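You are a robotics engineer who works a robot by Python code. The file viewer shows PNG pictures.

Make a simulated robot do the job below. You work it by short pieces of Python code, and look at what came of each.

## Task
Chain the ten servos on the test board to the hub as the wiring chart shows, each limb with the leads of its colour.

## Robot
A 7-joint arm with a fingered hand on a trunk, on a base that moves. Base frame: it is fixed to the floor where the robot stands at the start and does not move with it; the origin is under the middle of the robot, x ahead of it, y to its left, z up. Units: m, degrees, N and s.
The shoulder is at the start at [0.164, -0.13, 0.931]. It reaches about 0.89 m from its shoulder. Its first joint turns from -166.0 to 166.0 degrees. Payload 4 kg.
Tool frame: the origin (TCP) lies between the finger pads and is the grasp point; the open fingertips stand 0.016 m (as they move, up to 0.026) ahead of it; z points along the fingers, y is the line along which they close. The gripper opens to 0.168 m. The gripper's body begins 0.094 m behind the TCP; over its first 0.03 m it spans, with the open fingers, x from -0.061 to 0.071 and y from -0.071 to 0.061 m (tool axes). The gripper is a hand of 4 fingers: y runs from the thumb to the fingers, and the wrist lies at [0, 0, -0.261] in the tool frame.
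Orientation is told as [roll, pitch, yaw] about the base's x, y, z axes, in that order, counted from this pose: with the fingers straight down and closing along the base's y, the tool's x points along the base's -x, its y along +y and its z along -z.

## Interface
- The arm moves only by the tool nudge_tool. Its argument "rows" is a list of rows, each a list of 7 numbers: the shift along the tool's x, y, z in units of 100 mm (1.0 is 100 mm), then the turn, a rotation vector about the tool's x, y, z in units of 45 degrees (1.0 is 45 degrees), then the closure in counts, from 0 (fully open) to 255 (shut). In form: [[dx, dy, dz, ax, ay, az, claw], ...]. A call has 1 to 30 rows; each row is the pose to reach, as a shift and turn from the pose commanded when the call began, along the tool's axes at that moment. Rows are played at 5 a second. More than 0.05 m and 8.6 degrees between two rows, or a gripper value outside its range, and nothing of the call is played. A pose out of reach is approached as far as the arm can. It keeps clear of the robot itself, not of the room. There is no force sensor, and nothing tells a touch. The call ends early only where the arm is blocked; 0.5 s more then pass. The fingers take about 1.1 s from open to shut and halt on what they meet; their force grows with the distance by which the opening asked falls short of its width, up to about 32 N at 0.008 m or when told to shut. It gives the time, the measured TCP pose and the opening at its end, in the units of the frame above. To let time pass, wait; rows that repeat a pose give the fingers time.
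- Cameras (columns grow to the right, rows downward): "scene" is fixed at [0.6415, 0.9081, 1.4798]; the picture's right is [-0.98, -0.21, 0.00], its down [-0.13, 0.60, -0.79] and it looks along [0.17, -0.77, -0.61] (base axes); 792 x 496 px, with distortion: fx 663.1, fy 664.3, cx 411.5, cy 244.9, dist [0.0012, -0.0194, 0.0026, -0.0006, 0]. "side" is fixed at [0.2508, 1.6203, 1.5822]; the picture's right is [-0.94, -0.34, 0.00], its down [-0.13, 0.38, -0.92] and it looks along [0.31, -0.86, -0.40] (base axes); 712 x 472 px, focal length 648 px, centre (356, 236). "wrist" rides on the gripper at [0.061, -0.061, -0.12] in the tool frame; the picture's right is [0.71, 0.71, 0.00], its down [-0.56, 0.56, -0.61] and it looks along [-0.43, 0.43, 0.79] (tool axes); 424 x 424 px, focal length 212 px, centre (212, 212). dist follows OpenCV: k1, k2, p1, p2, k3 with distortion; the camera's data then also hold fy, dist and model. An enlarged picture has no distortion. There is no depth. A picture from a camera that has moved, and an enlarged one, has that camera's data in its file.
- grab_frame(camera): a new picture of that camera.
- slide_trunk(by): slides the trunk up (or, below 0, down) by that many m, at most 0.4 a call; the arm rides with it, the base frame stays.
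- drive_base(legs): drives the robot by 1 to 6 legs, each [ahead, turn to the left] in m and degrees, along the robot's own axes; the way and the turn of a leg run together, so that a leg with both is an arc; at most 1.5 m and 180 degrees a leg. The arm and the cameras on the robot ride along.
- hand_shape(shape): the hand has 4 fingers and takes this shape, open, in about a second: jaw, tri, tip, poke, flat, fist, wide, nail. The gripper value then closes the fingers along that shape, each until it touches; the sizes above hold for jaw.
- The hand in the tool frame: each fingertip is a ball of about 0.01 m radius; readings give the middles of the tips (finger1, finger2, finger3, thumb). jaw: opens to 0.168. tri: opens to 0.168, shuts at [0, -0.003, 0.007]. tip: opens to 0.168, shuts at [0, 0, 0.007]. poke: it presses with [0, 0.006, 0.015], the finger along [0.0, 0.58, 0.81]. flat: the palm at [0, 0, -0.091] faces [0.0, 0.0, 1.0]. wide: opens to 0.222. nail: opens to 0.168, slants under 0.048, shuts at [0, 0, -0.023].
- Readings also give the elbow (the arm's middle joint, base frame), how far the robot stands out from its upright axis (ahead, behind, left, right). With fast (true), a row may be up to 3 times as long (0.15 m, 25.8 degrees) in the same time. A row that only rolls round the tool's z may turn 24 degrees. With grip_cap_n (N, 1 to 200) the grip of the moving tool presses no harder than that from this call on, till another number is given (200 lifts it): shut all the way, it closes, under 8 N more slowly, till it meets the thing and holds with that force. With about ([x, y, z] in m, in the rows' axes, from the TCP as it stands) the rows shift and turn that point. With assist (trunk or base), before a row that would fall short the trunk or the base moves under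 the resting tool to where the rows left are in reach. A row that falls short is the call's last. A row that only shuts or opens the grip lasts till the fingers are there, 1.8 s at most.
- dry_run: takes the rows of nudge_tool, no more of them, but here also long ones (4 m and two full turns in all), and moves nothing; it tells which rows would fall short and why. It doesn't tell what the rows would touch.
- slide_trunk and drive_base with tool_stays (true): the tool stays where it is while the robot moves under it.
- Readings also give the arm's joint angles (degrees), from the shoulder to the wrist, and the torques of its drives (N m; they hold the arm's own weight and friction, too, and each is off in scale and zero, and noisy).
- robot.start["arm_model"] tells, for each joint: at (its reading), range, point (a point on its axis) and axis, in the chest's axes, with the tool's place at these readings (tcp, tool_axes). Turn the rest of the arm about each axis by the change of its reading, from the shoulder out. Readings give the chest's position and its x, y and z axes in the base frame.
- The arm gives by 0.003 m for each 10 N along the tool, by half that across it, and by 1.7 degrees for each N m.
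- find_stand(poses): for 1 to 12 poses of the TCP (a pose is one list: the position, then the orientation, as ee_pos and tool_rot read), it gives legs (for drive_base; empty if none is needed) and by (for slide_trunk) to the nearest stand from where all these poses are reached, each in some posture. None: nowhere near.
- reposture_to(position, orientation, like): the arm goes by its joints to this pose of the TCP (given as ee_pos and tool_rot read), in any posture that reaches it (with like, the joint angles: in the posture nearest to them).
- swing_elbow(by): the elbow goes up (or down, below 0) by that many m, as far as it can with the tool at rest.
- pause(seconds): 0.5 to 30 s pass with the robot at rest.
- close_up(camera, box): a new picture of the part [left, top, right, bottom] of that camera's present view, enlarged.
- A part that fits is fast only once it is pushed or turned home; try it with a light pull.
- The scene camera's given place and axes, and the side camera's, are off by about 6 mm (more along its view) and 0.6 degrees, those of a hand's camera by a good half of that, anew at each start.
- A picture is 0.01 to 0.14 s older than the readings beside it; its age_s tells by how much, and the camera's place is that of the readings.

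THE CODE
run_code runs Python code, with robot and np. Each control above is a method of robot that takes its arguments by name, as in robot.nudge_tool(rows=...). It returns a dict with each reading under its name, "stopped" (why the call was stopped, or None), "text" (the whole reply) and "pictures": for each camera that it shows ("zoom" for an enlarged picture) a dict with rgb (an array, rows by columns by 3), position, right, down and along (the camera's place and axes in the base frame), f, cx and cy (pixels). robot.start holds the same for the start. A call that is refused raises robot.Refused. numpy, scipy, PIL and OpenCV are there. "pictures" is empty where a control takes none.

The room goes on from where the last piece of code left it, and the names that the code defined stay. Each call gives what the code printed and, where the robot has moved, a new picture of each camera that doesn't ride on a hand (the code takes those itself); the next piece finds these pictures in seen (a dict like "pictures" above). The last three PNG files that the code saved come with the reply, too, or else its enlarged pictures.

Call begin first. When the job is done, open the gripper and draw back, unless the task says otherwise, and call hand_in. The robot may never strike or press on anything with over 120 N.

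Request:
begin()

```text
The code runs in /workdir/runs/start0.
time: 0.0
ee_pos: [0.4102, -0.2767, 1.0499]
tool_rot: [0.0, 0.0, -0.1]
grip_width: 0.168
shape: jaw
fingertips: [[0.0923, -0.001, 0.0066], [-0.0005, 0.093, 0.0061], [-0.0932, -0.0004, 0.0071], [0.0002, -0.0933, 0.0069]]
joint angles: [51.4, -19.7, -7.8, 98.0, -3.5, 89.9, -118.2]
joint torques: [-0.07, 0.56, -8.04, -5.86, 0.09, 0.06, -0.1]
elbow: [0.1628, -0.128, 1.2775]
trunk travel left (down, up): [-0.495, 0.095]
robot x, y, heading: [0.0013, 0.0028, -0.1]
stands out: [0.514, 0.255, 0.267, 0.381]
chest position: [-0.0001, 0.0003, 1.0108]
chest axes: [[1.0, 0.0, 0.0], [0.0, 1.0, 0.0], [0.0, 0.0, 1.0]]
at 0 s; pictures: scene, side
```

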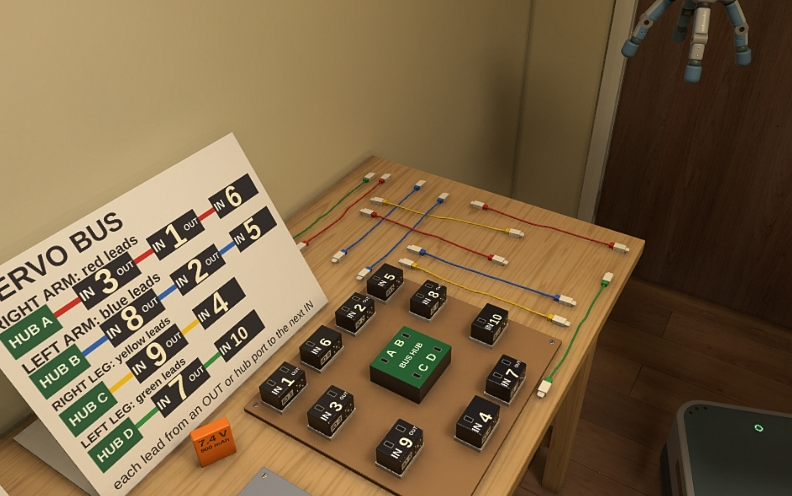

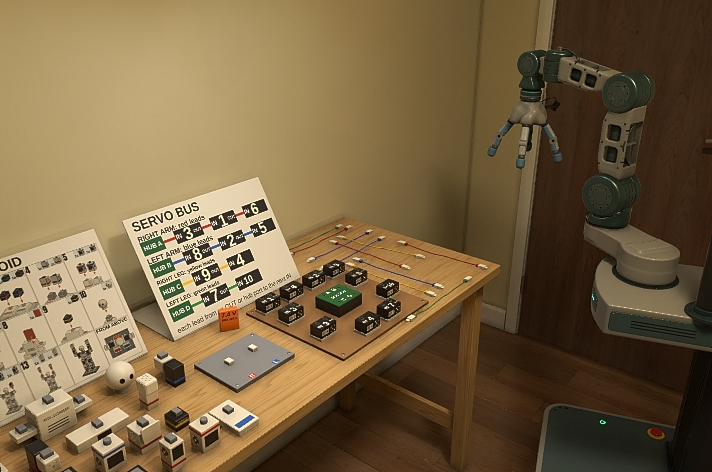

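```python
import json, cv2
from PIL import Image
print({k:(v if k!='pictures' else list(v.keys())) for k,v in robot.start.items()})
def sv(p,name):
    Image.fromarray(p['rgb']).save(name)
def cu(cam,box,name):
    r=robot.close_up(camera=cam,box=box)
    p=r['pictures']['zoom']
    sv(p,name)
    return p
p1=cu('scene',[0,120,340,496],'a.png')
p2=cu('scene',[240,250,570,496],'b.png')
p3=cu('scene',[280,150,650,410],'c.png')
print({k:(v if k!='rgb' else v.shape) for k,v in p1.items()})
print({k:(v if k!='rgb' else v.shape) for k,v in robot.start['pictures']['scene'].items()})
```

```text
{'stopped': None, 'text': 'time: 0.0\nee_pos: [0.4102, -0.2767, 1.0499]\ntool_rot: [0.0, 0.0, -0.1]\ngrip_width: 0.168\nshape: jaw\nfingertips: [[0.0923, -0.001, 0.0066], [-0.0005, 0.093, 0.0061], [-0.0932, -0.0004, 0.0071], [0.0002, -0.0933, 0.0069]]\njoint angles: [51.4, -19.7, -7.8, 98.0, -3.5, 89.9, -118.2]\njoint torques: [-0.07, 0.56, -8.04, -5.86, 0.09, 0.06, -0.1]\nelbow: [0.1628, -0.128, 1.2775]\ntrunk travel left (down, up): [-0.495, 0.095]\nrobot x, y, heading: [0.0013, 0.0028, -0.1]\nstands out: [0.514, 0.255, 0.267, 0.381]\nchest position: [-0.0001, 0.0003, 1.0108]\nchest axes: [[1.0, 0.0, 0.0], [0.0, 1.0, 0.0], [0.0, 0.0, 1.0]]', 'time': 0.0, 'ee_pos': [0.4102, -0.2767, 1.0499], 'tool_rot': [0.0, 0.0, -0.1], 'grip_width': 0.168, 'shape': 'jaw', 'fingertips': [[0.0923, -0.001, 0.0066], [-0.0005, 0.093, 0.0061], [-0.0932, -0.0004, 0.0071], [0.0002, -0.0933, 0.0069]], 'joint angles': [51.4, -19.7, -7.8, 98.0, -3.5, 89.9, -118.2], 'joint torques': [-0.07, 0.56, -8.04, -5.86, 0.09, 0.06, -0.1], 'elbow': [0.1628, -0.128, 1.2775], 'trunk travel left (down, up)': [-0.495, 0.095], 'robot x, y, heading': [0.0013, 0.0028, -0.1], 'stands out': [0.514, 0.255, 0.267, 0.381], 'chest position':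 [-0.0001, 0.0003, 1.0108], 'chest axes': [[1.0, 0.0, 0.0], [0.0, 1.0, 0.0], [0.0, 0.0, 1.0]], 'pictures': ['scene', 'wrist', 'side'], 'arm_model': {'at': [51.38, -19.69, -7.83, 97.95, -3.52, 89.88, -118.17], 'range': [[-164.0, 164.0], [-135.0, 135.0], [-84.0, 118.0], [2.0, 147.0], [-84.0, 84.0], [-115.0, 115.0], [-172.0, 172.0]], 'point': [[0.06, 0.0, -0.1597], [0.1636, -0.1297, -0.0797], [0.1636, -0.1297, 0.0001], [0.1635, -0.1296, 0.2648], [0.3436, -0.2407, 0.3003], [0.4096, -0.2761, 0.3001], [0.4096, -0.2761, 0.2301]], 'axis': [[0.0, 0.0, -1.0], [0.0, 0.0, -1.0], [0.5253, 0.8509, 0.0], [0.5253, 0.8509, 0.0], [-0.0018, 0.0011, -1.0], [0.4721, 0.8815, 0.0001], [0.0001, 0.0001, -1.0]], 'slides': [False, False, False, False, False, False, False], 'tcp': [0.4096, -0.2761, 0.0394], 'tool_axes': [[-1.0, 0.0, -0.0001], [0.0, 1.0, 0.0001], [0.0001, 0.0001, -1.0]]}}
{'position': array([0.6415, 0.9081, 1.4798]), 'right': array([-0.9775, -0.2109,  0.    ]), 'down': array([-0.1289,  0.5972, -0.7917]), 'along': array([ 0.167 , -0.7739, -0.611 ]), 'f': 878.3, 'cx': 552.1, 'cy': 166.5, 'age_s': 0.088, 'rgb': (498, 792, 3)}
{'position': array([0.6415, 0.9081, 1.4798]), 'right': array([-0.9775, -0.2109,  0.    ]), 'down': array([-0.1289,  0.5972, -0.7917]), 'along': array([ 0.167 , -0.7739, -0.611 ]), 'f': 663.1, 'cx': 411.5, 'cy': 244.9, 'fy': 664.3, 'dist': array([ 0.0012, -0.0194,  0.0026, -0.0006,  0.    ]), 'model': 'radial', 'age_s': 0.088, 'rgb': (496, 792, 3)}
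at 0 s; pictures: a.png, b.png, c.png
```

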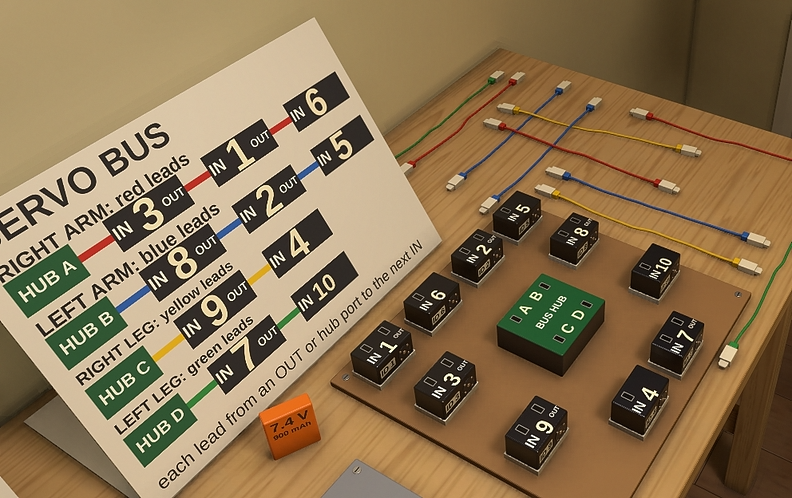

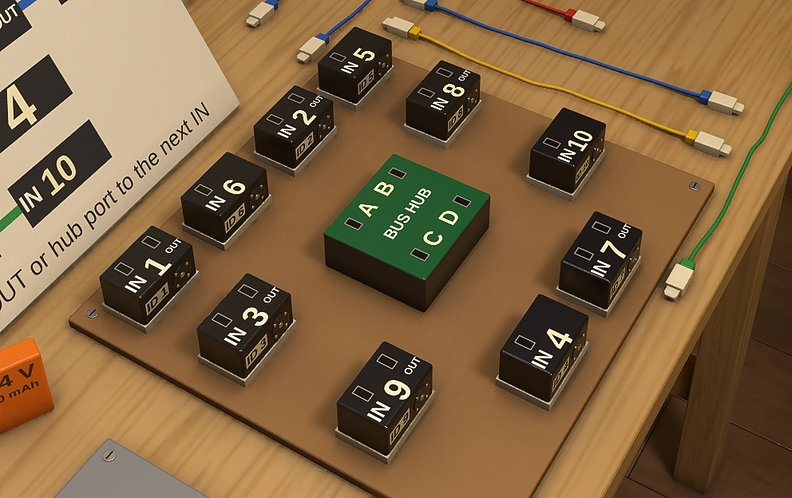

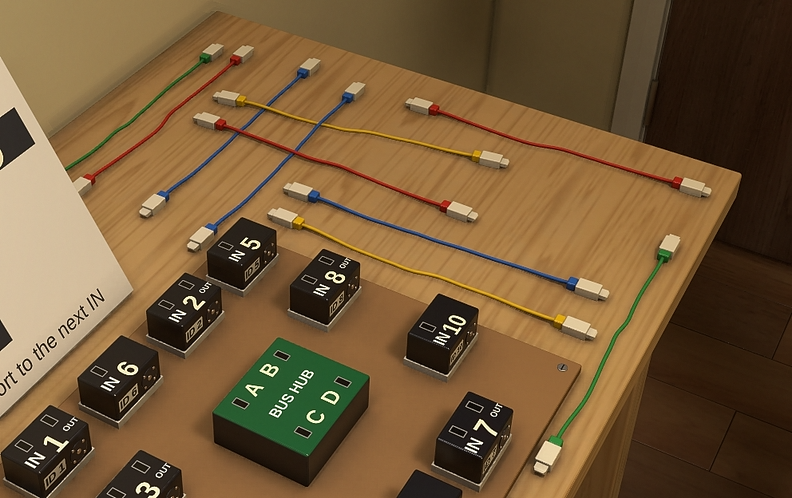

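```python
p1=cu('scene',[510,260,642,343],'a.png')
p2=cu('scene',[350,315,482,398],'b.png')
p3=cu('scene',[250,350,382,433],'c.png')
```

```text
at 0 s; pictures: a.png, b.png, c.png
```

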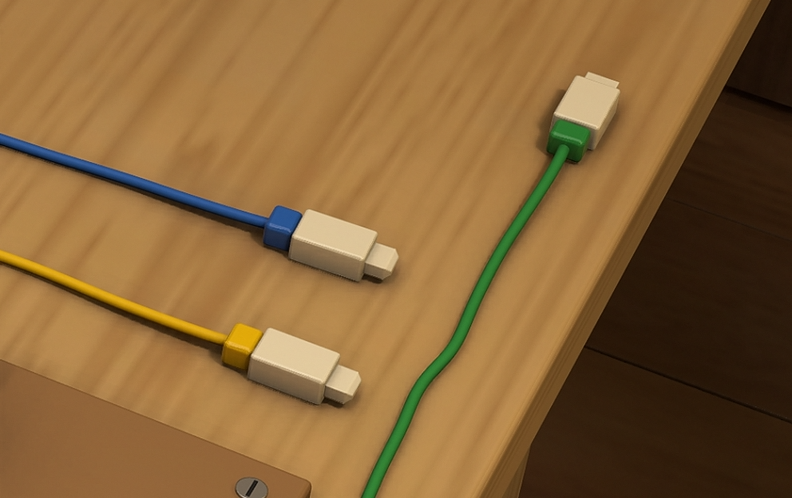

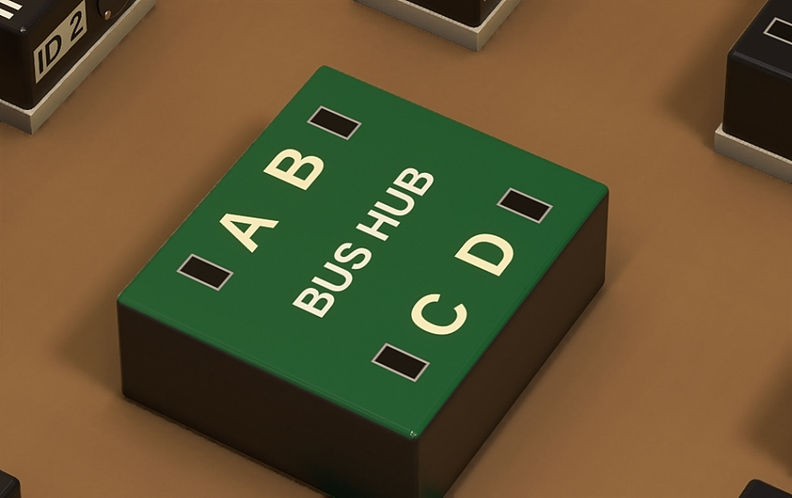

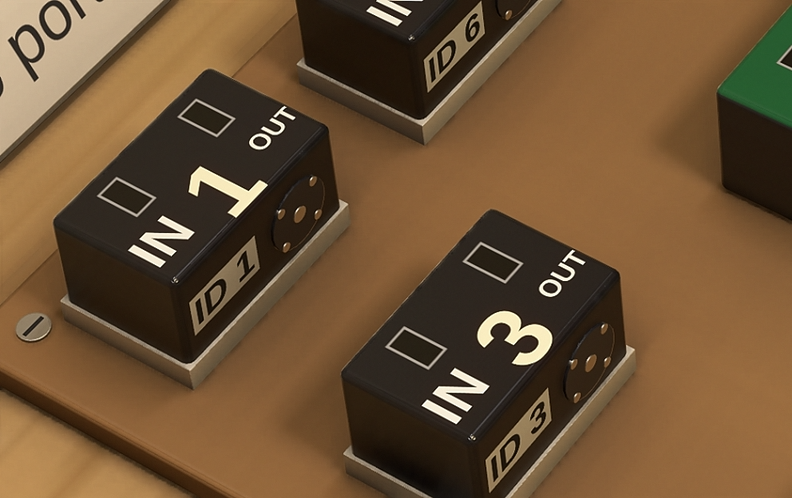

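```python
p1=cu('side',[240,205,510,380],'a.png')
p2=cu('side',[470,40,620,180],'b.png')
r=robot.grab_frame(camera='wrist'); sv(r['pictures']['wrist'],'c.png')
print({k:(v if k!='rgb' else v.shape) for k,v in r['pictures']['wrist'].items()})
```

```text
{'position': array([ 0.3477, -0.3384,  1.1703]), 'right': array([-7.073e-01,  7.069e-01,  1.000e-04]), 'down': array([0.5576, 0.5578, 0.6148]), 'along': array([ 0.4346,  0.4349, -0.7886]), 'f': 211.8, 'cx': 212.0, 'cy': 212.0, 'age_s': 0.095, 'rgb': (424, 424, 3)}
at 0 s; pictures: a.png, b.png, c.png
```

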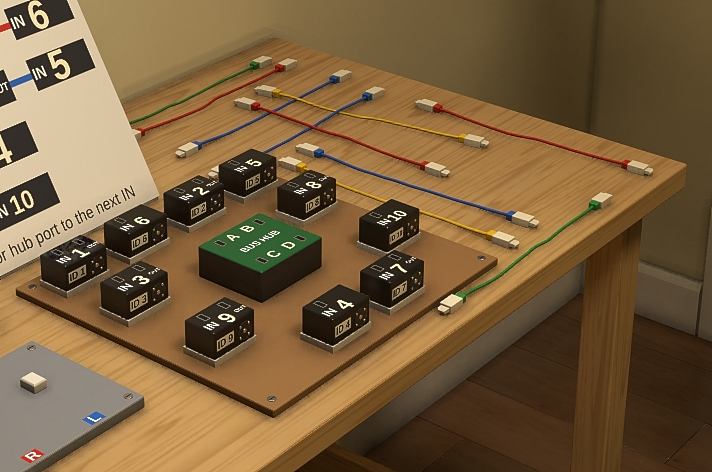

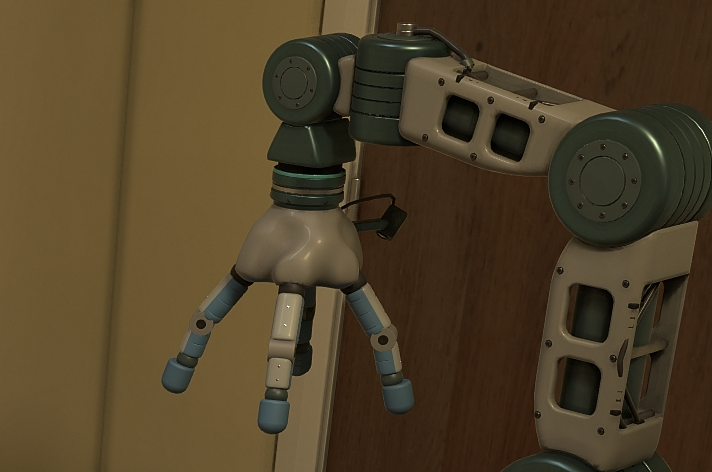

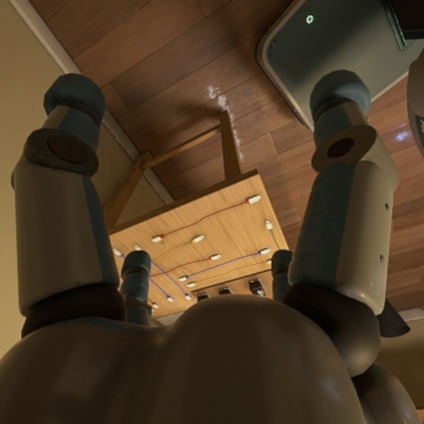

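```python
import time, datetime
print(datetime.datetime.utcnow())
from scipy.spatial.transform import Rotation as Rot
np.set_printoptions(precision=4,suppress=True,linewidth=150)
def ray(p,u,v):
    if 'dist' in p:
        K=np.array([[p['f'],0,p['cx']],[0,p.get('fy',p['f']),p['cy']],[0,0,1]])
        x,y=cv2.undistortPoints(np.array([[[u,v]]],float),K,np.array(p['dist'])).ravel()
    else:
        x=(u-p['cx'])/p['f']; y=(v-p['cy'])/p['f']
    d=x*np.array(p['right'])+y*np.array(p['down'])+np.array(p['along'])
    return np.array(p['position']),d/np.linalg.norm(d)
def tri(rays):
    A=np.zeros((3,3));b=np.zeros(3)
    for o,d in rays:
        M=np.eye(3)-np.outer(d,d);A+=M;b+=M@o
    X=np.linalg.solve(A,b)
    return X,[np.linalg.norm(np.cross(X-o,d)) for o,d in rays]
def onz(p,u,v,z):
    o,d=ray(p,u,v); return o+d*(z-o[2])/d[2]
S0=robot.start['pictures']['scene'];D0=robot.start['pictures']['side']
for n,a,b in [('corner',(645,241),(501,265)),('far corner',(374,156),(344,219)),('hubA',(384,360),(323,297)),('hubD',(433,350),(354,298)),('redplug',(621,246),(481,267)),('screw',(552,341),(424,302))]:
    print(n,tri([ray(S0,*a),ray(D0,*b)]))
ims=[]
for s in ['tip','nail','tri']:
    r=robot.hand_shape(shape=s); print(s,r['fingertips'],r['grip_width'])
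    a=robot.close_up(camera='side',box=[470,60,600,180])['pictures']['zoom']['rgb']
    r=robot.nudge_tool(rows=[[0,0,0,0,0,0,235]]); print(s,r['fingertips'],r['grip_width'])
    b=robot.close_up(camera='side',box=[470,60,600,180])['pictures']['zoom']['rgb']
    Image.fromarray(np.vstack([a,b])).save(s+'.png')
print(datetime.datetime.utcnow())
```

```text
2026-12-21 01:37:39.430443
corner (array([ 0.4265, -0.1254,  0.7459]), [np.float64(0.0013642506182700738), np.float64(0.0013642506182700788)])
far corner (array([ 0.9952, -0.3351,  0.7343]), [np.float64(8.871802172540518e-05), np.float64(8.871802172532968e-05)])
hubA (array([0.8128, 0.2963, 0.7883]), [np.float64(0.00016557253593578743), np.float64(0.0001655725359354035)])
hubD (array([0.7511, 0.2431, 0.7682]), [np.float64(0.0019447746385235169), np.float64(0.0019447746385236001)])
redplug (array([ 0.4753, -0.0823,  0.7549]), [np.float64(0.002968420078049074), np.float64(0.0029684200780493598)])
screw (array([0.5821, 0.172 , 0.7513]), [np.float64(0.0006112303097012401), np.float64(0.00061123030970127)])
tip [[0.1196, -0.0001, -0.0086], [-0.0005, 0.093, 0.0061], [-0.1198, -0.0001, -0.0089], [0.0002, -0.0933, 0.0069]] 0.168
tip [[0.1203, 0.0005, -0.011], [-0.0008, 0.01, 0.003], [-0.1203, 0.0009, -0.0113], [-0.0002, -0.0117, 0.0058]] 0.0142
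nail [[0.1238, -0.0003, -0.0129], [0.0004, 0.0906, 0.0073], [-0.1243, -0.0002, -0.0133], [-0.0006, -0.0916, 0.0071]] 0.1666
nail [[0.122, 0.0005, -0.0113], [0.0001, 0.0136, -0.0262], [-0.1229, 0.0007, -0.0106], [-0.0005, -0.0139, -0.025]] 0.0128
tri [[0.0943, -0.0003, 0.0063], [-0.0002, 0.0912, 0.0085], [-0.0947, 0.001, 0.0056], [0.0001, -0.0907, 0.0083]] 0.1667
tri [[0.0116, 0.0003, 0.0031], [0.0002, 0.011, 0.0036], [-0.0117, -0.0002, 0.0036], [0.0001, -0.0121, 0.0058]] 0.015
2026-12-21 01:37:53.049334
at 13 s; pictures: scene, side, tip.png, nail.png, tri.png
```

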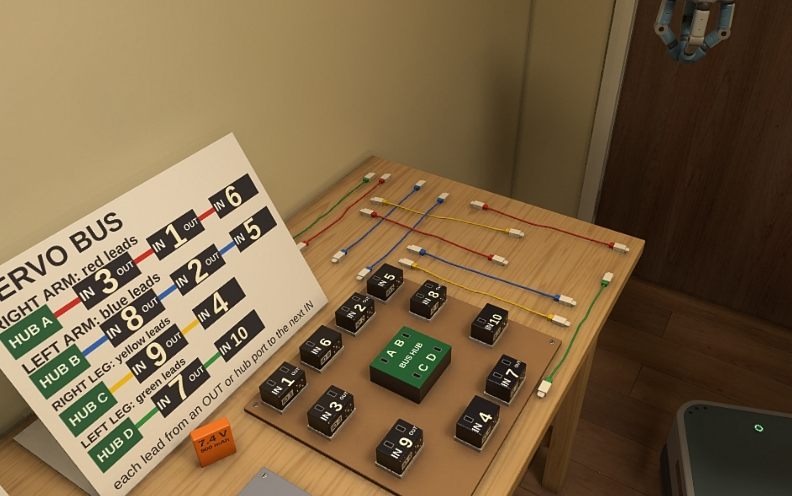

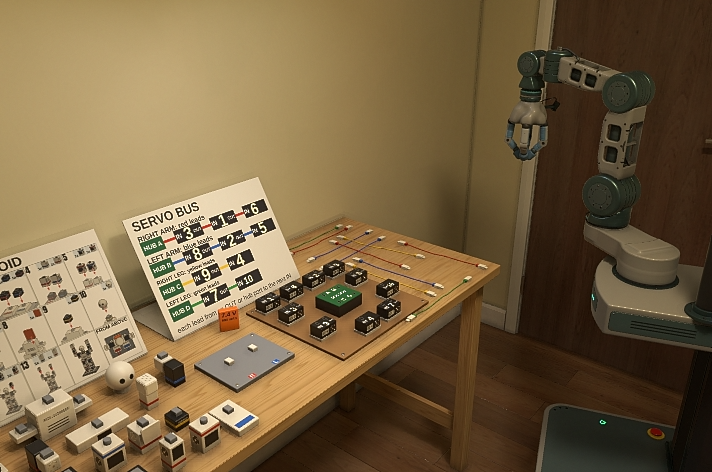

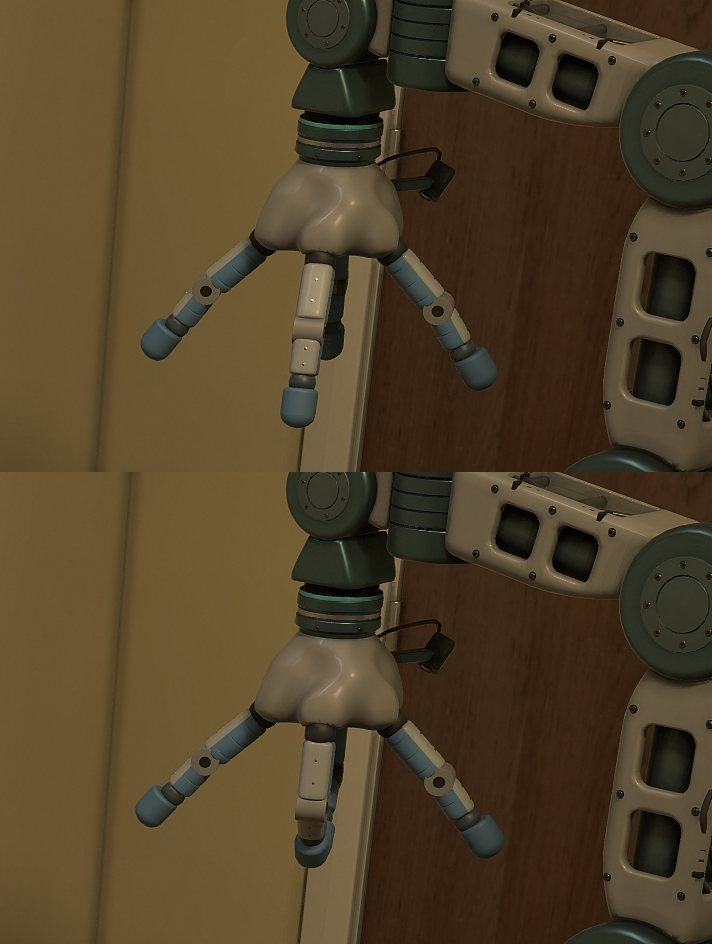

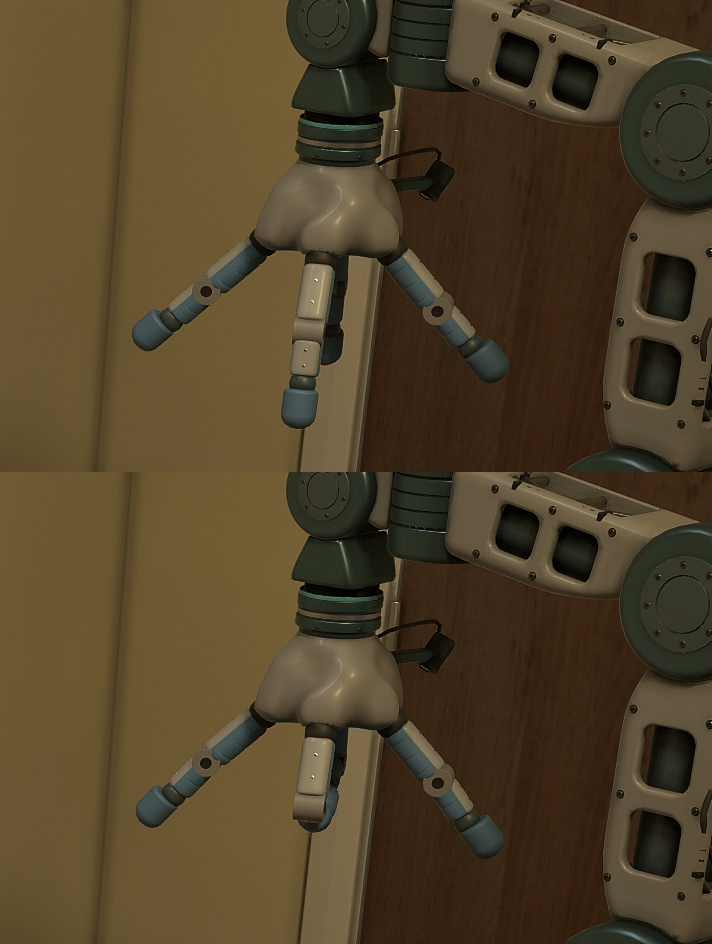

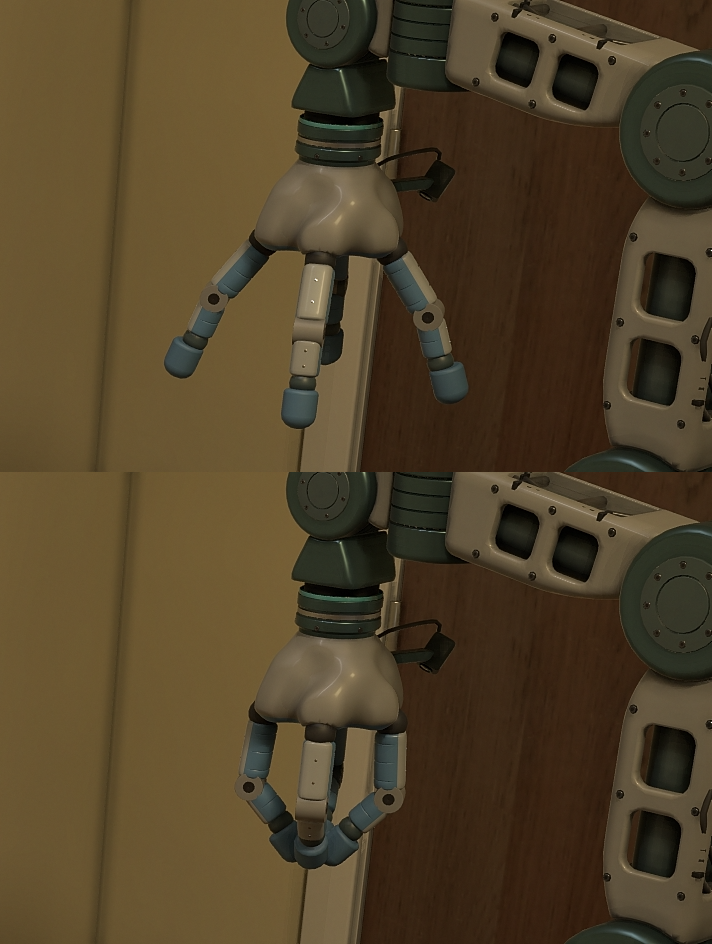

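```python
R0=np.diag([-1.,1,-1])
ST={'r':r,'claw':235}
def Rof(rpy): return Rot.from_euler('xyz',rpy,degrees=True).as_matrix()@R0
def rpyof(R): return Rot.from_matrix(R@R0).as_euler('xyz',degrees=True)
def upd(r):
    ST['r']=r
    if r.get('stopped'): print('STOPPED:',r['stopped'])
    return r
def pose(): 
    r=ST['r']; return np.array(r['ee_pos']),Rof(r['tool_rot'])
def mkrows(p0,Ra,p1,Rb,c0,c1,step=0.04,astep=8.0,nmin=1):
    d=Ra.T@(np.array(p1)-p0); rv=Rot.from_matrix(Ra.T@Rb).as_rotvec(degrees=True)
    n=int(max(nmin,np.ceil(np.linalg.norm(d)/step),np.ceil(np.linalg.norm(rv)/astep)))
    return [list(d*10*k/n)+list(rv/45*k/n)+[c0+(c1-c0)*k/n] for k in range(1,n+1)]
def goto(p=None,R=None,claw=None,step=0.04,astep=8.0,**kw):
    p0,Ra=pose()
    if p is None:p=p0
    if R is None:R=Ra
    if claw is None: claw=ST['claw']
    rows=mkrows(p0,Ra,p,R,claw,claw,step,astep)
    if len(rows)>30:
        k=len(rows)//2/len(rows)
        Rm=Ra@Rot.from_rotvec(Rot.from_matrix(Ra.T@R).as_rotvec()*k).as_matrix()
        r=goto(p0+(np.array(p)-p0)*k,Rm,claw,step,astep,**kw)
        if r.get('stopped'): return r
        return goto(p,R,claw,step,astep,**kw)
    ST['claw']=claw
    return upd(robot.nudge_tool(rows=[[float(x) for x in w] for w in rows],**kw))
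def grip(c,n=1,**kw):
    ST['claw']=c
    return upd(robot.nudge_tool(rows=[[0,0,0,0,0,0,c]]*n,**kw))
def shape(s):
    ST['claw']=0
    return upd(robot.hand_shape(shape=s))
def info():
    r=ST['r']; print('t',r['time'],'p',r['ee_pos'],'rot',r['tool_rot'],'w',r['grip_width'],'q',r['joint angles'],'base',r['robot x, y, heading'])
def proj(p,X):
    X=np.atleast_2d(X)-np.array(p['position'])
    x=X@np.array(p['right']);y=X@np.array(p['down']);z=X@np.array(p['along'])
    return np.c_[p['cx']+p['f']*x/z,p['cy']+p.get('fy',p['f'])*y/z]
def zoom(cam,box): return robot.close_up(camera=cam,box=[int(round(b)) for b in box])['pictures']['zoom']
def zoomat(cam,X,w):
    P=S0 if cam=='scene' else D0
    u,v=proj(P,X)[0]; H,W=P['rgb'].shape[:2]; h=w*H/W
    l=min(max(u-w/2,0),W-w); t=min(max(v-h/2,0),H-h)
    return zoom(cam,[l,t,l+w,t+h])
shape('tip')
p,R=pose()
goto(p+[0,0,-0.03],Rof([0,0,-85]),claw=200);info()
ims=[]
for c in [200,225,240,255]:
    r=grip(c,2); print(c,r['grip_width'],r['fingertips'])
    z=zoomat('scene',pose()[0]+[0,0,0.02],132); ims.append(z['rgb'])
Image.fromarray(np.vstack([np.hstack(ims[:2]),np.hstack(ims[2:])])).save('a.png')
w=robot.grab_frame(camera='wrist')['pictures']['wrist']; sv(w,'b.png')
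grip(232,2)
sv(zoom('wrist',[140,120,284,264]),'c.png')
```

```text
t 16.2 p [0.4101, -0.2758, 1.02] rot [-0.1, 0.1, -85.0] w 0.0359 q [38.5, -0.4, -9.6, 105.7, 0.1, 84.0, -43.2] base [0.0013, 0.0028, -0.1]
200 0.0364 [[0.1243, 0.0005, -0.0134], [0.0, 0.0276, 0.0074], [-0.1242, 0.0003, -0.0122], [-0.0004, -0.0275, 0.0057]]
225 0.0196 [[0.1232, -0.0001, -0.0122], [0.0005, 0.0187, 0.0066], [-0.1233, 0.0004, -0.0115], [0.0011, -0.0202, 0.0074]]
240 0.0101 [[0.1243, -0.0002, -0.0126], [-0.0004, 0.0142, 0.006], [-0.1235, 0.0002, -0.0131], [-0.0002, -0.0144, 0.0074]]
255 0.0 [[0.1164, -0.0002, -0.0066], [-0.0001, 0.0066, 0.0059], [-0.1165, 0.0001, -0.0057], [-0.0001, -0.0058, 0.0055]]
at 22 s; pictures: scene, side, a.png, b.png, c.png
```

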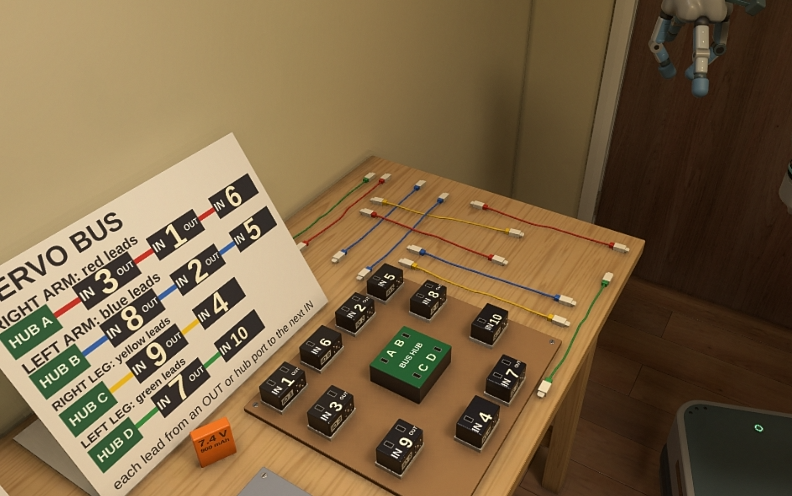

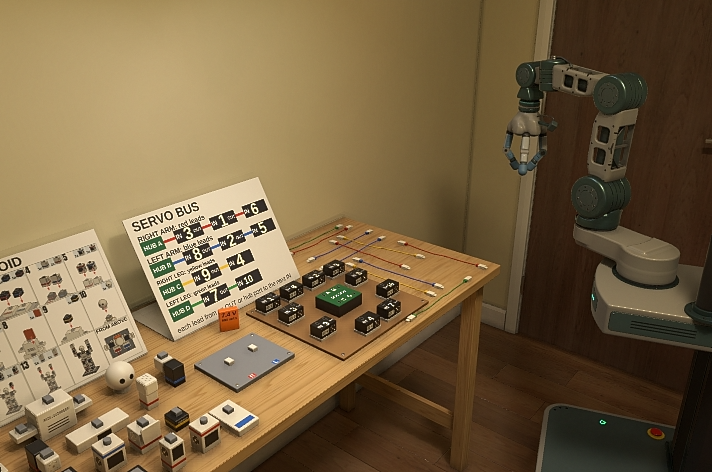

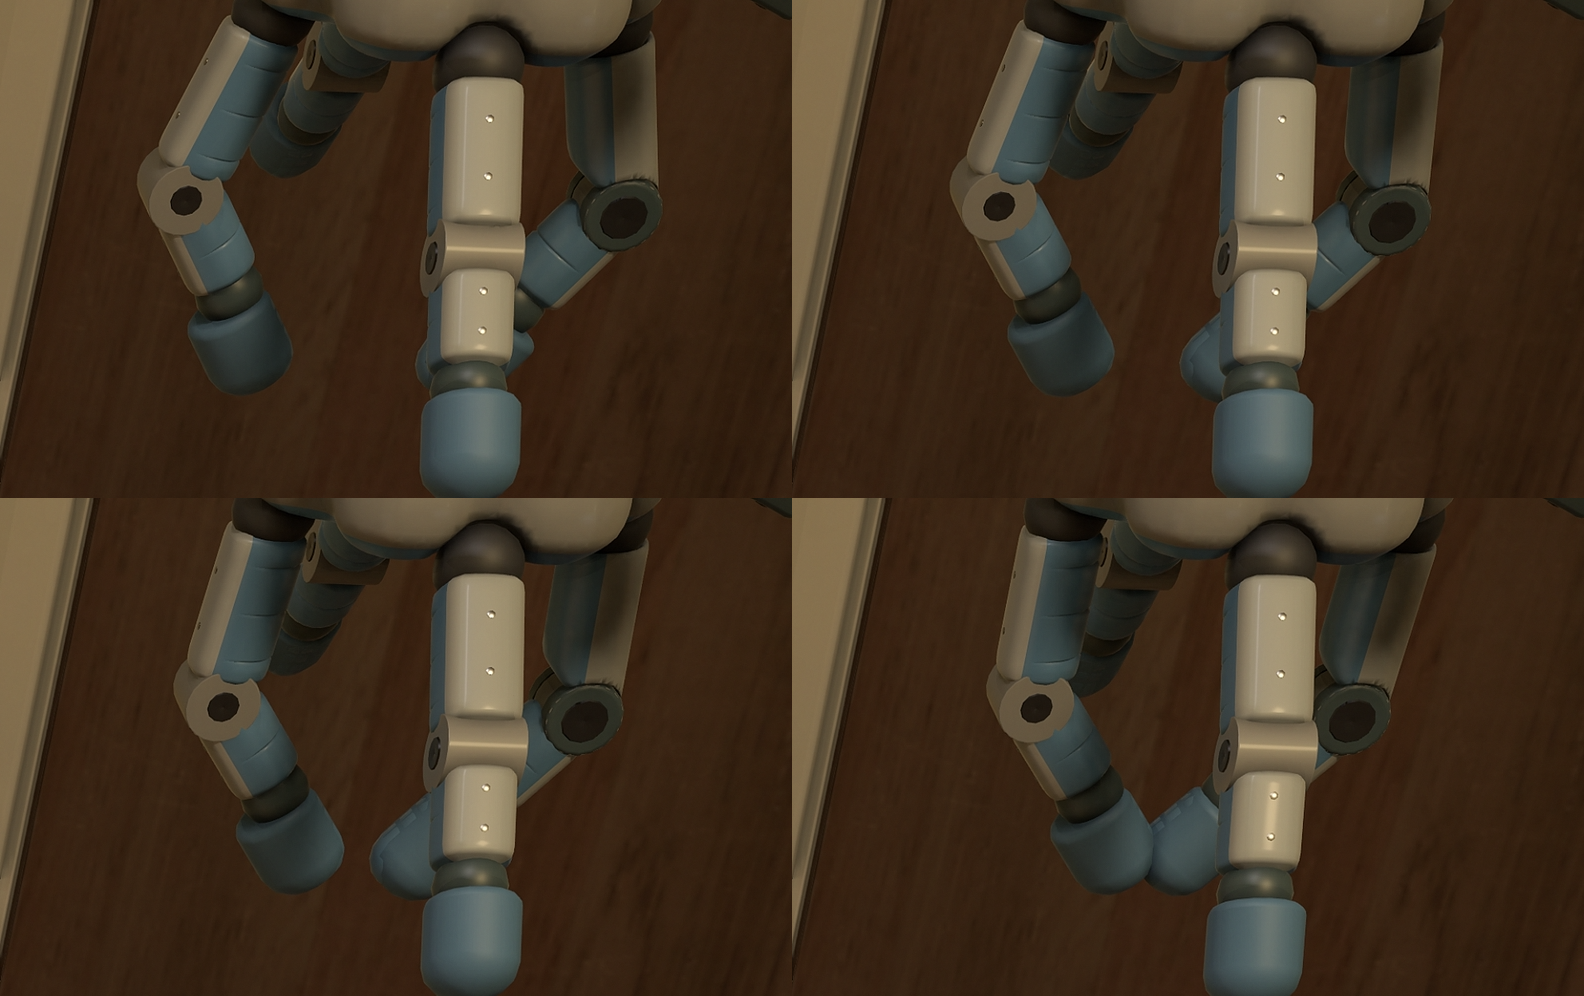

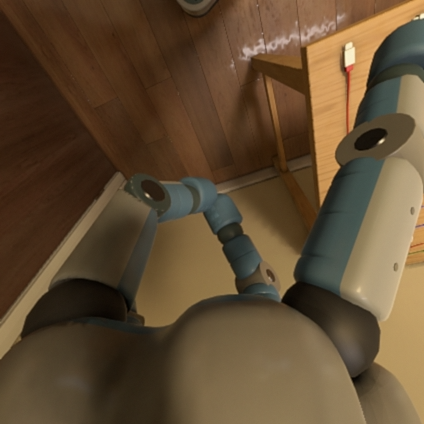

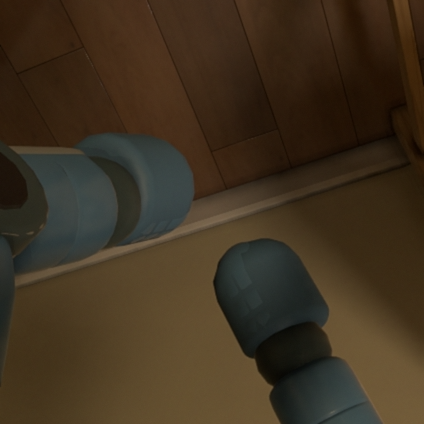

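```python
ZT=0.745
c0=onz(S0,645,241,ZT);c1=onz(S0,374,156,ZT);c2=onz(S0,512,494,ZT)
print(c0,c1,c2)
print(np.degrees(np.arctan2(*(c1-c0)[1::-1])),np.degrees(np.arctan2(*(c2-c0)[1::-1])))
TH=np.radians(-20.0);EX=np.array([np.cos(TH),np.sin(TH),0]);EY=np.array([-np.sin(TH),np.cos(TH),0]);O=np.array([c0[0],c0[1],0])
def T(X): X=np.array(X);return np.array([(X-O)@EX,(X-O)@EY,X[2]])
def W(a,b,z): return O+a*EX+b*EY+np.array([0,0,z])
for n,a in dict(g1a=(371,176),r1a=(386,177),r1b=(302,245),b1a=(420,184),b1b=(338,256),b2a=(444,196),b2b=(363,274),y1a=(376,200),y1b=(516,233),r2a=(366,212),r2b=(499,260),r3a=(477,204),r3b=(620,246),b3a=(413,249),b3b=(567,301),y2a=(405,262),y2b=(561,321),g2a=(608,277),g2b=(545,388)).items():
    print(n,T(onz(S0,*a,ZT+0.005)))
for n,a in {'1':(282,380),'6':(321,342),'2':(355,307),'5':(385,276),'8':(428,292),'10':(489,317),'7':(506,372),'4':(478,411),'9':(399,440),'3':(331,404),'hub':(410,354)}.items():
    print(n,T(onz(S0,*a,ZT+0.035)))
for n,a in {'chartR':(328,302),'bd1':(245,408),'bd2':(561,341),'bat':(215,462)}.items(): print(n,T(onz(S0,*a,ZT)))
print('charttop',T(tri([ray(S0,232,133),ray(D0,258,177)])[0]))
print('robot',T([0,0,0]))
sv(zoom('side',[500,130,712,472]),'a.png')
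```

```text
[ 0.4273 -0.1247  0.745 ] [ 0.9901 -0.3171  0.745 ] [0.6178 0.4363 0.745 ]
-18.873408533756542 71.24168436570568
g1a [0.5479 0.0898 0.75  ]
r1a [0.5193 0.0765 0.75  ]
r1b [0.5184 0.3485 0.75  ]
b1a [0.4453 0.0619 0.75  ]
b1b [0.4443 0.3394 0.75  ]
b2a [0.3816 0.0742 0.75  ]
b2b [0.3785 0.356  0.75  ]
y1a [0.4882 0.1581 0.75  ]
y1b [0.2076 0.1103 0.75  ]
r2a [0.4809 0.2024 0.75  ]
r2b [0.1991 0.1983 0.75  ]
r3a [0.3128 0.0643 0.75  ]
r3b [0.0327 0.046  0.75  ]
b3a [0.343  0.2521 0.75  ]
b3b [0.0588 0.2347 0.75  ]
y2a [0.3353 0.2907 0.75  ]
y2b [0.0495 0.2833 0.75  ]
g2a [0.0224 0.1408 0.75  ]
g2b [0.0175 0.4216 0.75  ]
1 [0.3202 0.6254 0.78  ]
6 [0.3196 0.541  0.78  ]
2 [0.3214 0.4548 0.78  ]
5 [0.3234 0.3693 0.78  ]
8 [0.2441 0.3654 0.78  ]
10 [0.1367 0.3647 0.78  ]
7 [0.0674 0.4496 0.78  ]
4 [0.0693 0.5294 0.78  ]
9 [0.1321 0.6216 0.78  ]
3 [0.2385 0.6223 0.78  ]
hub [0.1977 0.4921 0.78  ]
chartR [0.3894 0.4392 0.745 ]
bd1 [0.3539 0.6695 0.745 ]
bd2 [0.0343 0.319  0.745 ]
bat [0.3266 0.7528 0.745 ]
charttop [0.5231 0.4537 1.0219]
robot [-0.4442 -0.0289  0.    ]
at 22 s; pictures: a.png
```

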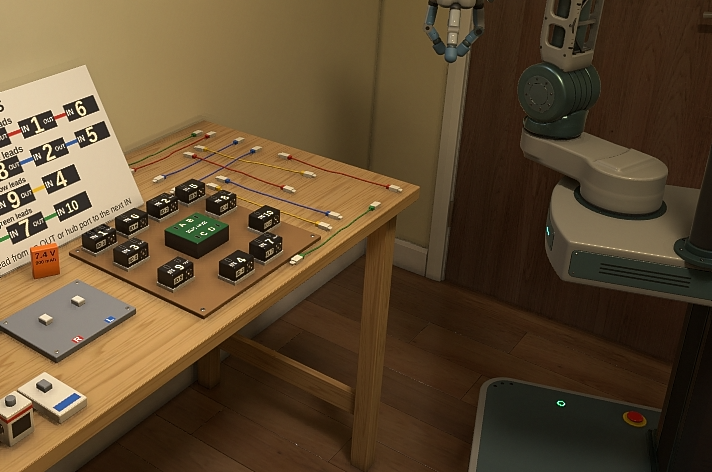

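```python
TH=np.radians(-18.9);EX=np.array([np.cos(TH),np.sin(TH),0]);EY=np.array([-np.sin(TH),np.cos(TH),0])
print('chest front',onz(D0,592,297,0.72),onz(D0,596,297,0.68))
upd(robot.slide_trunk(by=0.08));info()
tg=W(-0.30,0.33,0); b=ST['r']['robot x, y, heading']
d=tg[:2]-b[:2]; a=np.degrees(np.arctan2(d[1],d[0]))
print(tg,a,np.linalg.norm(d))
upd(robot.drive_base(legs=[[0,float(a-b[2])],[float(np.linalg.norm(d)),0],[0,float(-18.9-a)]]));info()
print(ST['r']['text'])
```

```text
chest front [ 0.1684 -0.0654  0.72  ] [ 0.1538 -0.1474  0.68  ]
t 23.4 p [0.4109, -0.2757, 1.0987] rot [-0.1, 0.1, -84.7] w 0.0149 q [38.8, -1.1, -9.6, 105.9, 0.2, 83.8, -43.3] base [0.0013, 0.0028, -0.1]
[0.2504 0.2846 0.    ] 48.53470326668511 0.37611699564749246
t 31.0 p [0.5456, -0.1169, 1.0984] rot [-0.1, 0.0, -104.7] w 0.0149 q [38.8, -1.0, -9.5, 105.8, 0.3, 83.9, -42.9] base [0.2505, 0.2795, -19.2]
time: 31.0
ee_pos: [0.5456, -0.1169, 1.0984]
tool_rot: [-0.1, 0.0, -104.7]
grip_width: 0.0149
shape: tip
fingertips: [[0.1239, 0.0004, -0.0131], [0.0003, 0.0171, 0.0063], [-0.1234, 0.0005, -0.0131], [0.0001, -0.0163, 0.0076]]
joint angles: [38.8, -1.0, -9.5, 105.8, 0.3, 83.9, -42.9]
joint torques: [-0.47, 0.21, -7.44, -5.91, 0.16, 0.09, -0.13]
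elbow: [0.39, 0.1272, 1.354]
trunk travel left (down, up): [-0.575, 0.015]
robot x, y, heading: [0.2505, 0.2795, -19.2]
stands out: [0.479, 0.262, 0.267, 0.414]
chest position: [0.2501, 0.2796, 1.091]
chest axes: [[0.9433, -0.332, -0.0001], [0.332, 0.9433, 0.0], [0.0001, 0.0, 1.0]]
at 31 s; pictures: scene, side
```

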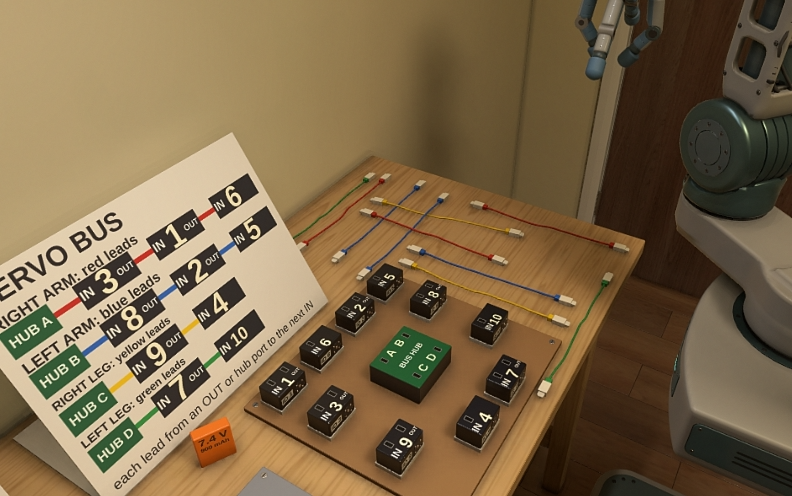

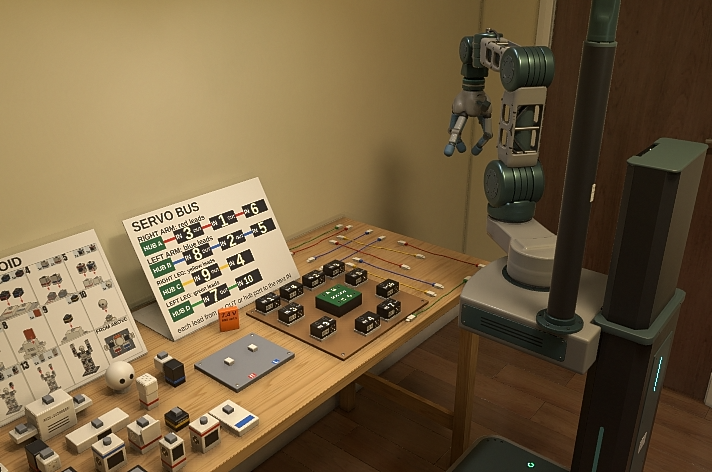

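```python
def RT(yaw=0,ty=0,tx=0):
    # yaw 0: tool y along EX, tool x along EY; ty, tx: tilts about tool axes
    return Rof([0,0,-108.9+yaw])@Rot.from_euler('y',ty,degrees=True).as_matrix()@Rot.from_euler('x',tx,degrees=True).as_matrix()
def wr(): return robot.grab_frame(camera='wrist')['pictures']['wrist']
def wzoom(X,w,cam=None):
    c=cam or wr(); u,v=proj(c,X)[0]
    l=min(max(u-w/2,0),424-w); t=min(max(v-w/2,0),424-w)
    return zoom('wrist',[l,t,l+w,t+w])
goto(W(0.20,0.42,1.05),RT(0));info()
goto(W(0.21,0.47,0.88),RT(0),claw=200);info()
c=wr();sv(c,'a.png')
z=wzoom(W(0.198,0.492,0.78),130,c);sv(z,'b.png')
print({k:(v if k!='rgb' else v.shape) for k,v in z.items()})
```

```text
t 33.5 p [0.7541, 0.2097, 1.0506] rot [0.1, -0.3, -108.8] w 0.0149 q [-9.1, -6.3, -8.3, 114.2, 1.0, 73.9, 14.0] base [0.2505, 0.2795, -19.1]
t 35.1 p [0.7756, 0.2516, 0.8796] rot [-0.4, 0.3, -108.8] w 0.0345 q [-13.7, -6.7, 13.0, 127.3, -0.4, 40.0, 20.1] base [0.2505, 0.2795, -19.1]
{'position': array([0.7376, 0.3292, 1.0006]), 'right': array([ 0.8967,  0.4425, -0.0024]), 'down': array([ 0.3521, -0.7105,  0.6093]), 'along': array([ 0.2679, -0.5472, -0.793 ]), 'f': 690.7, 'cx': 179.4, 'cy': 486.0, 'age_s': 0.117, 'rgb': (424, 424, 3)}
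at 35 s; pictures: scene, side, a.png, b.png
```

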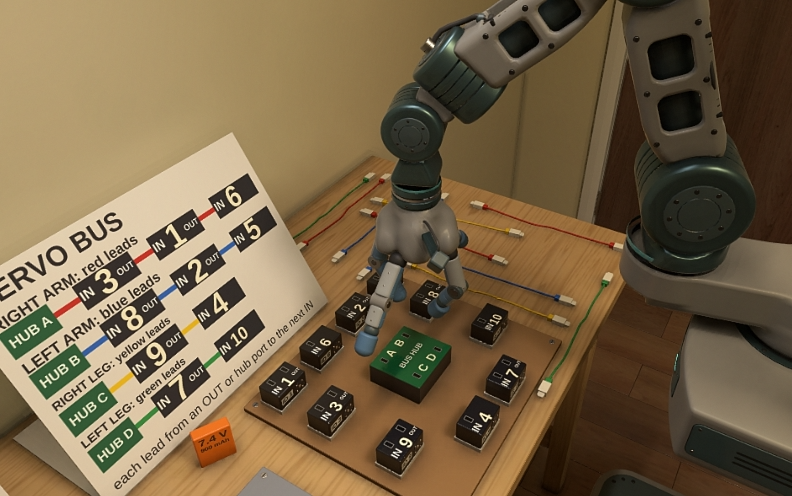

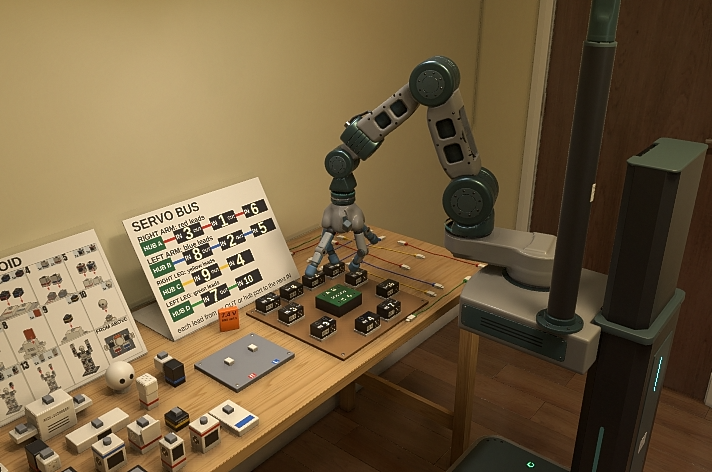

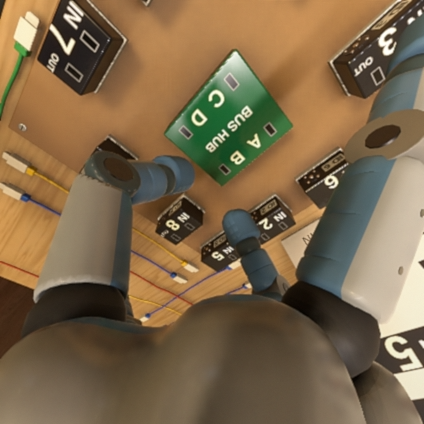

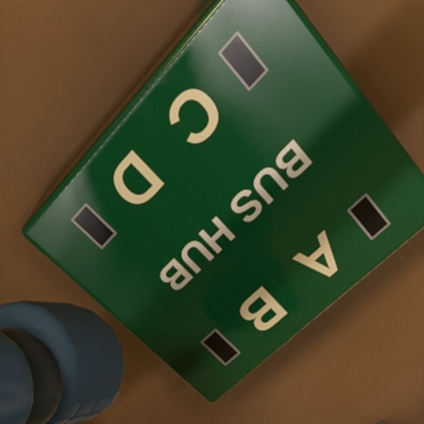

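```python
import pickle
def snap(X=None,w=130):
    r=robot.grab_frame(camera='wrist'); c=r['pictures']['wrist']
    z=c if X is None else wzoom(X,w,c)
    z=dict(z); z['full']=c; z['ee']=np.array(ST['r']['ee_pos']); z['rot']=np.array(ST['r']['tool_rot']); z['tips']=np.array(ST['r']['fingertips'])
    return z
def ortho(p,a,b,z,ha,hb,res=0.0002):
    # rows: +EX up, cols: +EY to the left (as seen from the robot, above)
    na=int(round(2*ha/res));nb=int(round(2*hb/res))
    A=a+ha-(np.arange(na)+.5)*res;B=b+hb-(np.arange(nb)+.5)*res
    X=O+A[:,None,None]*EX+B[None,:,None]*EY+np.array([0,0,z])
    uv=proj(p,X.reshape(-1,3)).reshape(na,nb,2).astype(np.float32)-0.5
    return cv2.remap(p['rgb'],uv[...,0],uv[...,1],cv2.INTER_CUBIC)
HUB=W(0.198,0.492,0.78)
CAL=[]
views=[(0.21,0.47,0.88,0,0,0),(0.23,0.455,0.85,0,0,0),(0.22,0.51,0.86,60,0,0),(0.19,0.52,0.87,120,0,0),(0.18,0.465,0.86,-50,0,0),(0.17,0.49,0.87,-100,0,0),(0.21,0.47,0.92,0,15,0),(0.20,0.47,0.90,0,-12,-15),(0.19,0.49,0.88,0,0,20)]
for a,b,zz,yw,ty,tx in views:
    r=goto(W(a,b,zz),RT(yw,ty,tx));upd(robot.pause(seconds=0.5));info()
    CAL.append(snap(HUB,150))
ims=[ortho(c,0.198,0.492,0.78,0.05,0.05,0.00025) for c in CAL]
Image.fromarray(np.vstack([np.hstack(ims[i:i+3]) for i in (0,3,6)])).save('a.png')
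```

```text
t 36.1 p [0.7798, 0.2519, 0.8795] rot [0.5, 0.1, -108.7] w 0.0345 q [-13.8, -6.9, 12.8, 127.2, 0.1, 39.4, 20.1] base [0.2505, 0.2795, -19.1]
t 37.4 p [0.7923, 0.2331, 0.8505] rot [-0.1, -0.1, -109.4] w 0.0345 q [-12.0, -6.0, 20.5, 124.0, 0.1, 35.6, 17.9] base [0.2505, 0.2795, -19.1]
t 39.9 p [0.7999, 0.2845, 0.8616] rot [-0.2, 0.1, -48.7] w 0.0345 q [-8.9, -19.8, 21.0, 120.4, 0.0, 38.9, -31.8] base [0.2505, 0.2795, -19.1]
t 42.5 p [0.7749, 0.3059, 0.8697] rot [0.2, -0.1, 11.1] w 0.0345 q [-2.6, -33.2, 17.6, 123.3, -0.3, 39.0, -84.4] base [0.2505, 0.2795, -19.1]
t 47.7 p [0.7488, 0.2578, 0.8601] rot [0.2, 0.0, -158.9] w 0.0345 q [-21.5, 4.0, 11.5, 135.2, 0.2, 33.2, 67.0] base [0.2505, 0.2795, -19.1]
t 49.9 p [0.7465, 0.283, 0.8708] rot [0.2, 0.0, 151.2] w 0.0345 q [-32.2, 15.7, 10.3, 134.0, 0.1, 35.8, 115.8] base [0.2505, 0.2795, -19.1]
t 53.5 p [0.7777, 0.2529, 0.9193] rot [0.0, 15.2, -108.9] w 0.0345 q [-5.6, -1.8, 6.4, 129.3, -20.1, 40.6, 20.6] base [0.2505, 0.2795, -19.1]
t 55.3 p [0.7696, 0.2553, 0.8988] rot [15.1, -11.8, -108.8] w 0.0345 q [-25.3, -11.2, 4.4, 138.8, 21.2, 29.5, 22.7] base [0.2505, 0.2795, -19.1]
t 57.3 p [0.7654, 0.2777, 0.88] rot [-20.3, -0.2, -109.2] w 0.0345 q [-16.6, 0.5, 27.7, 108.5, -11.8, 62.8, 25.6] base [0.2505, 0.2795, -19.1]
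at 57 s; pictures: scene, side, a.png
```

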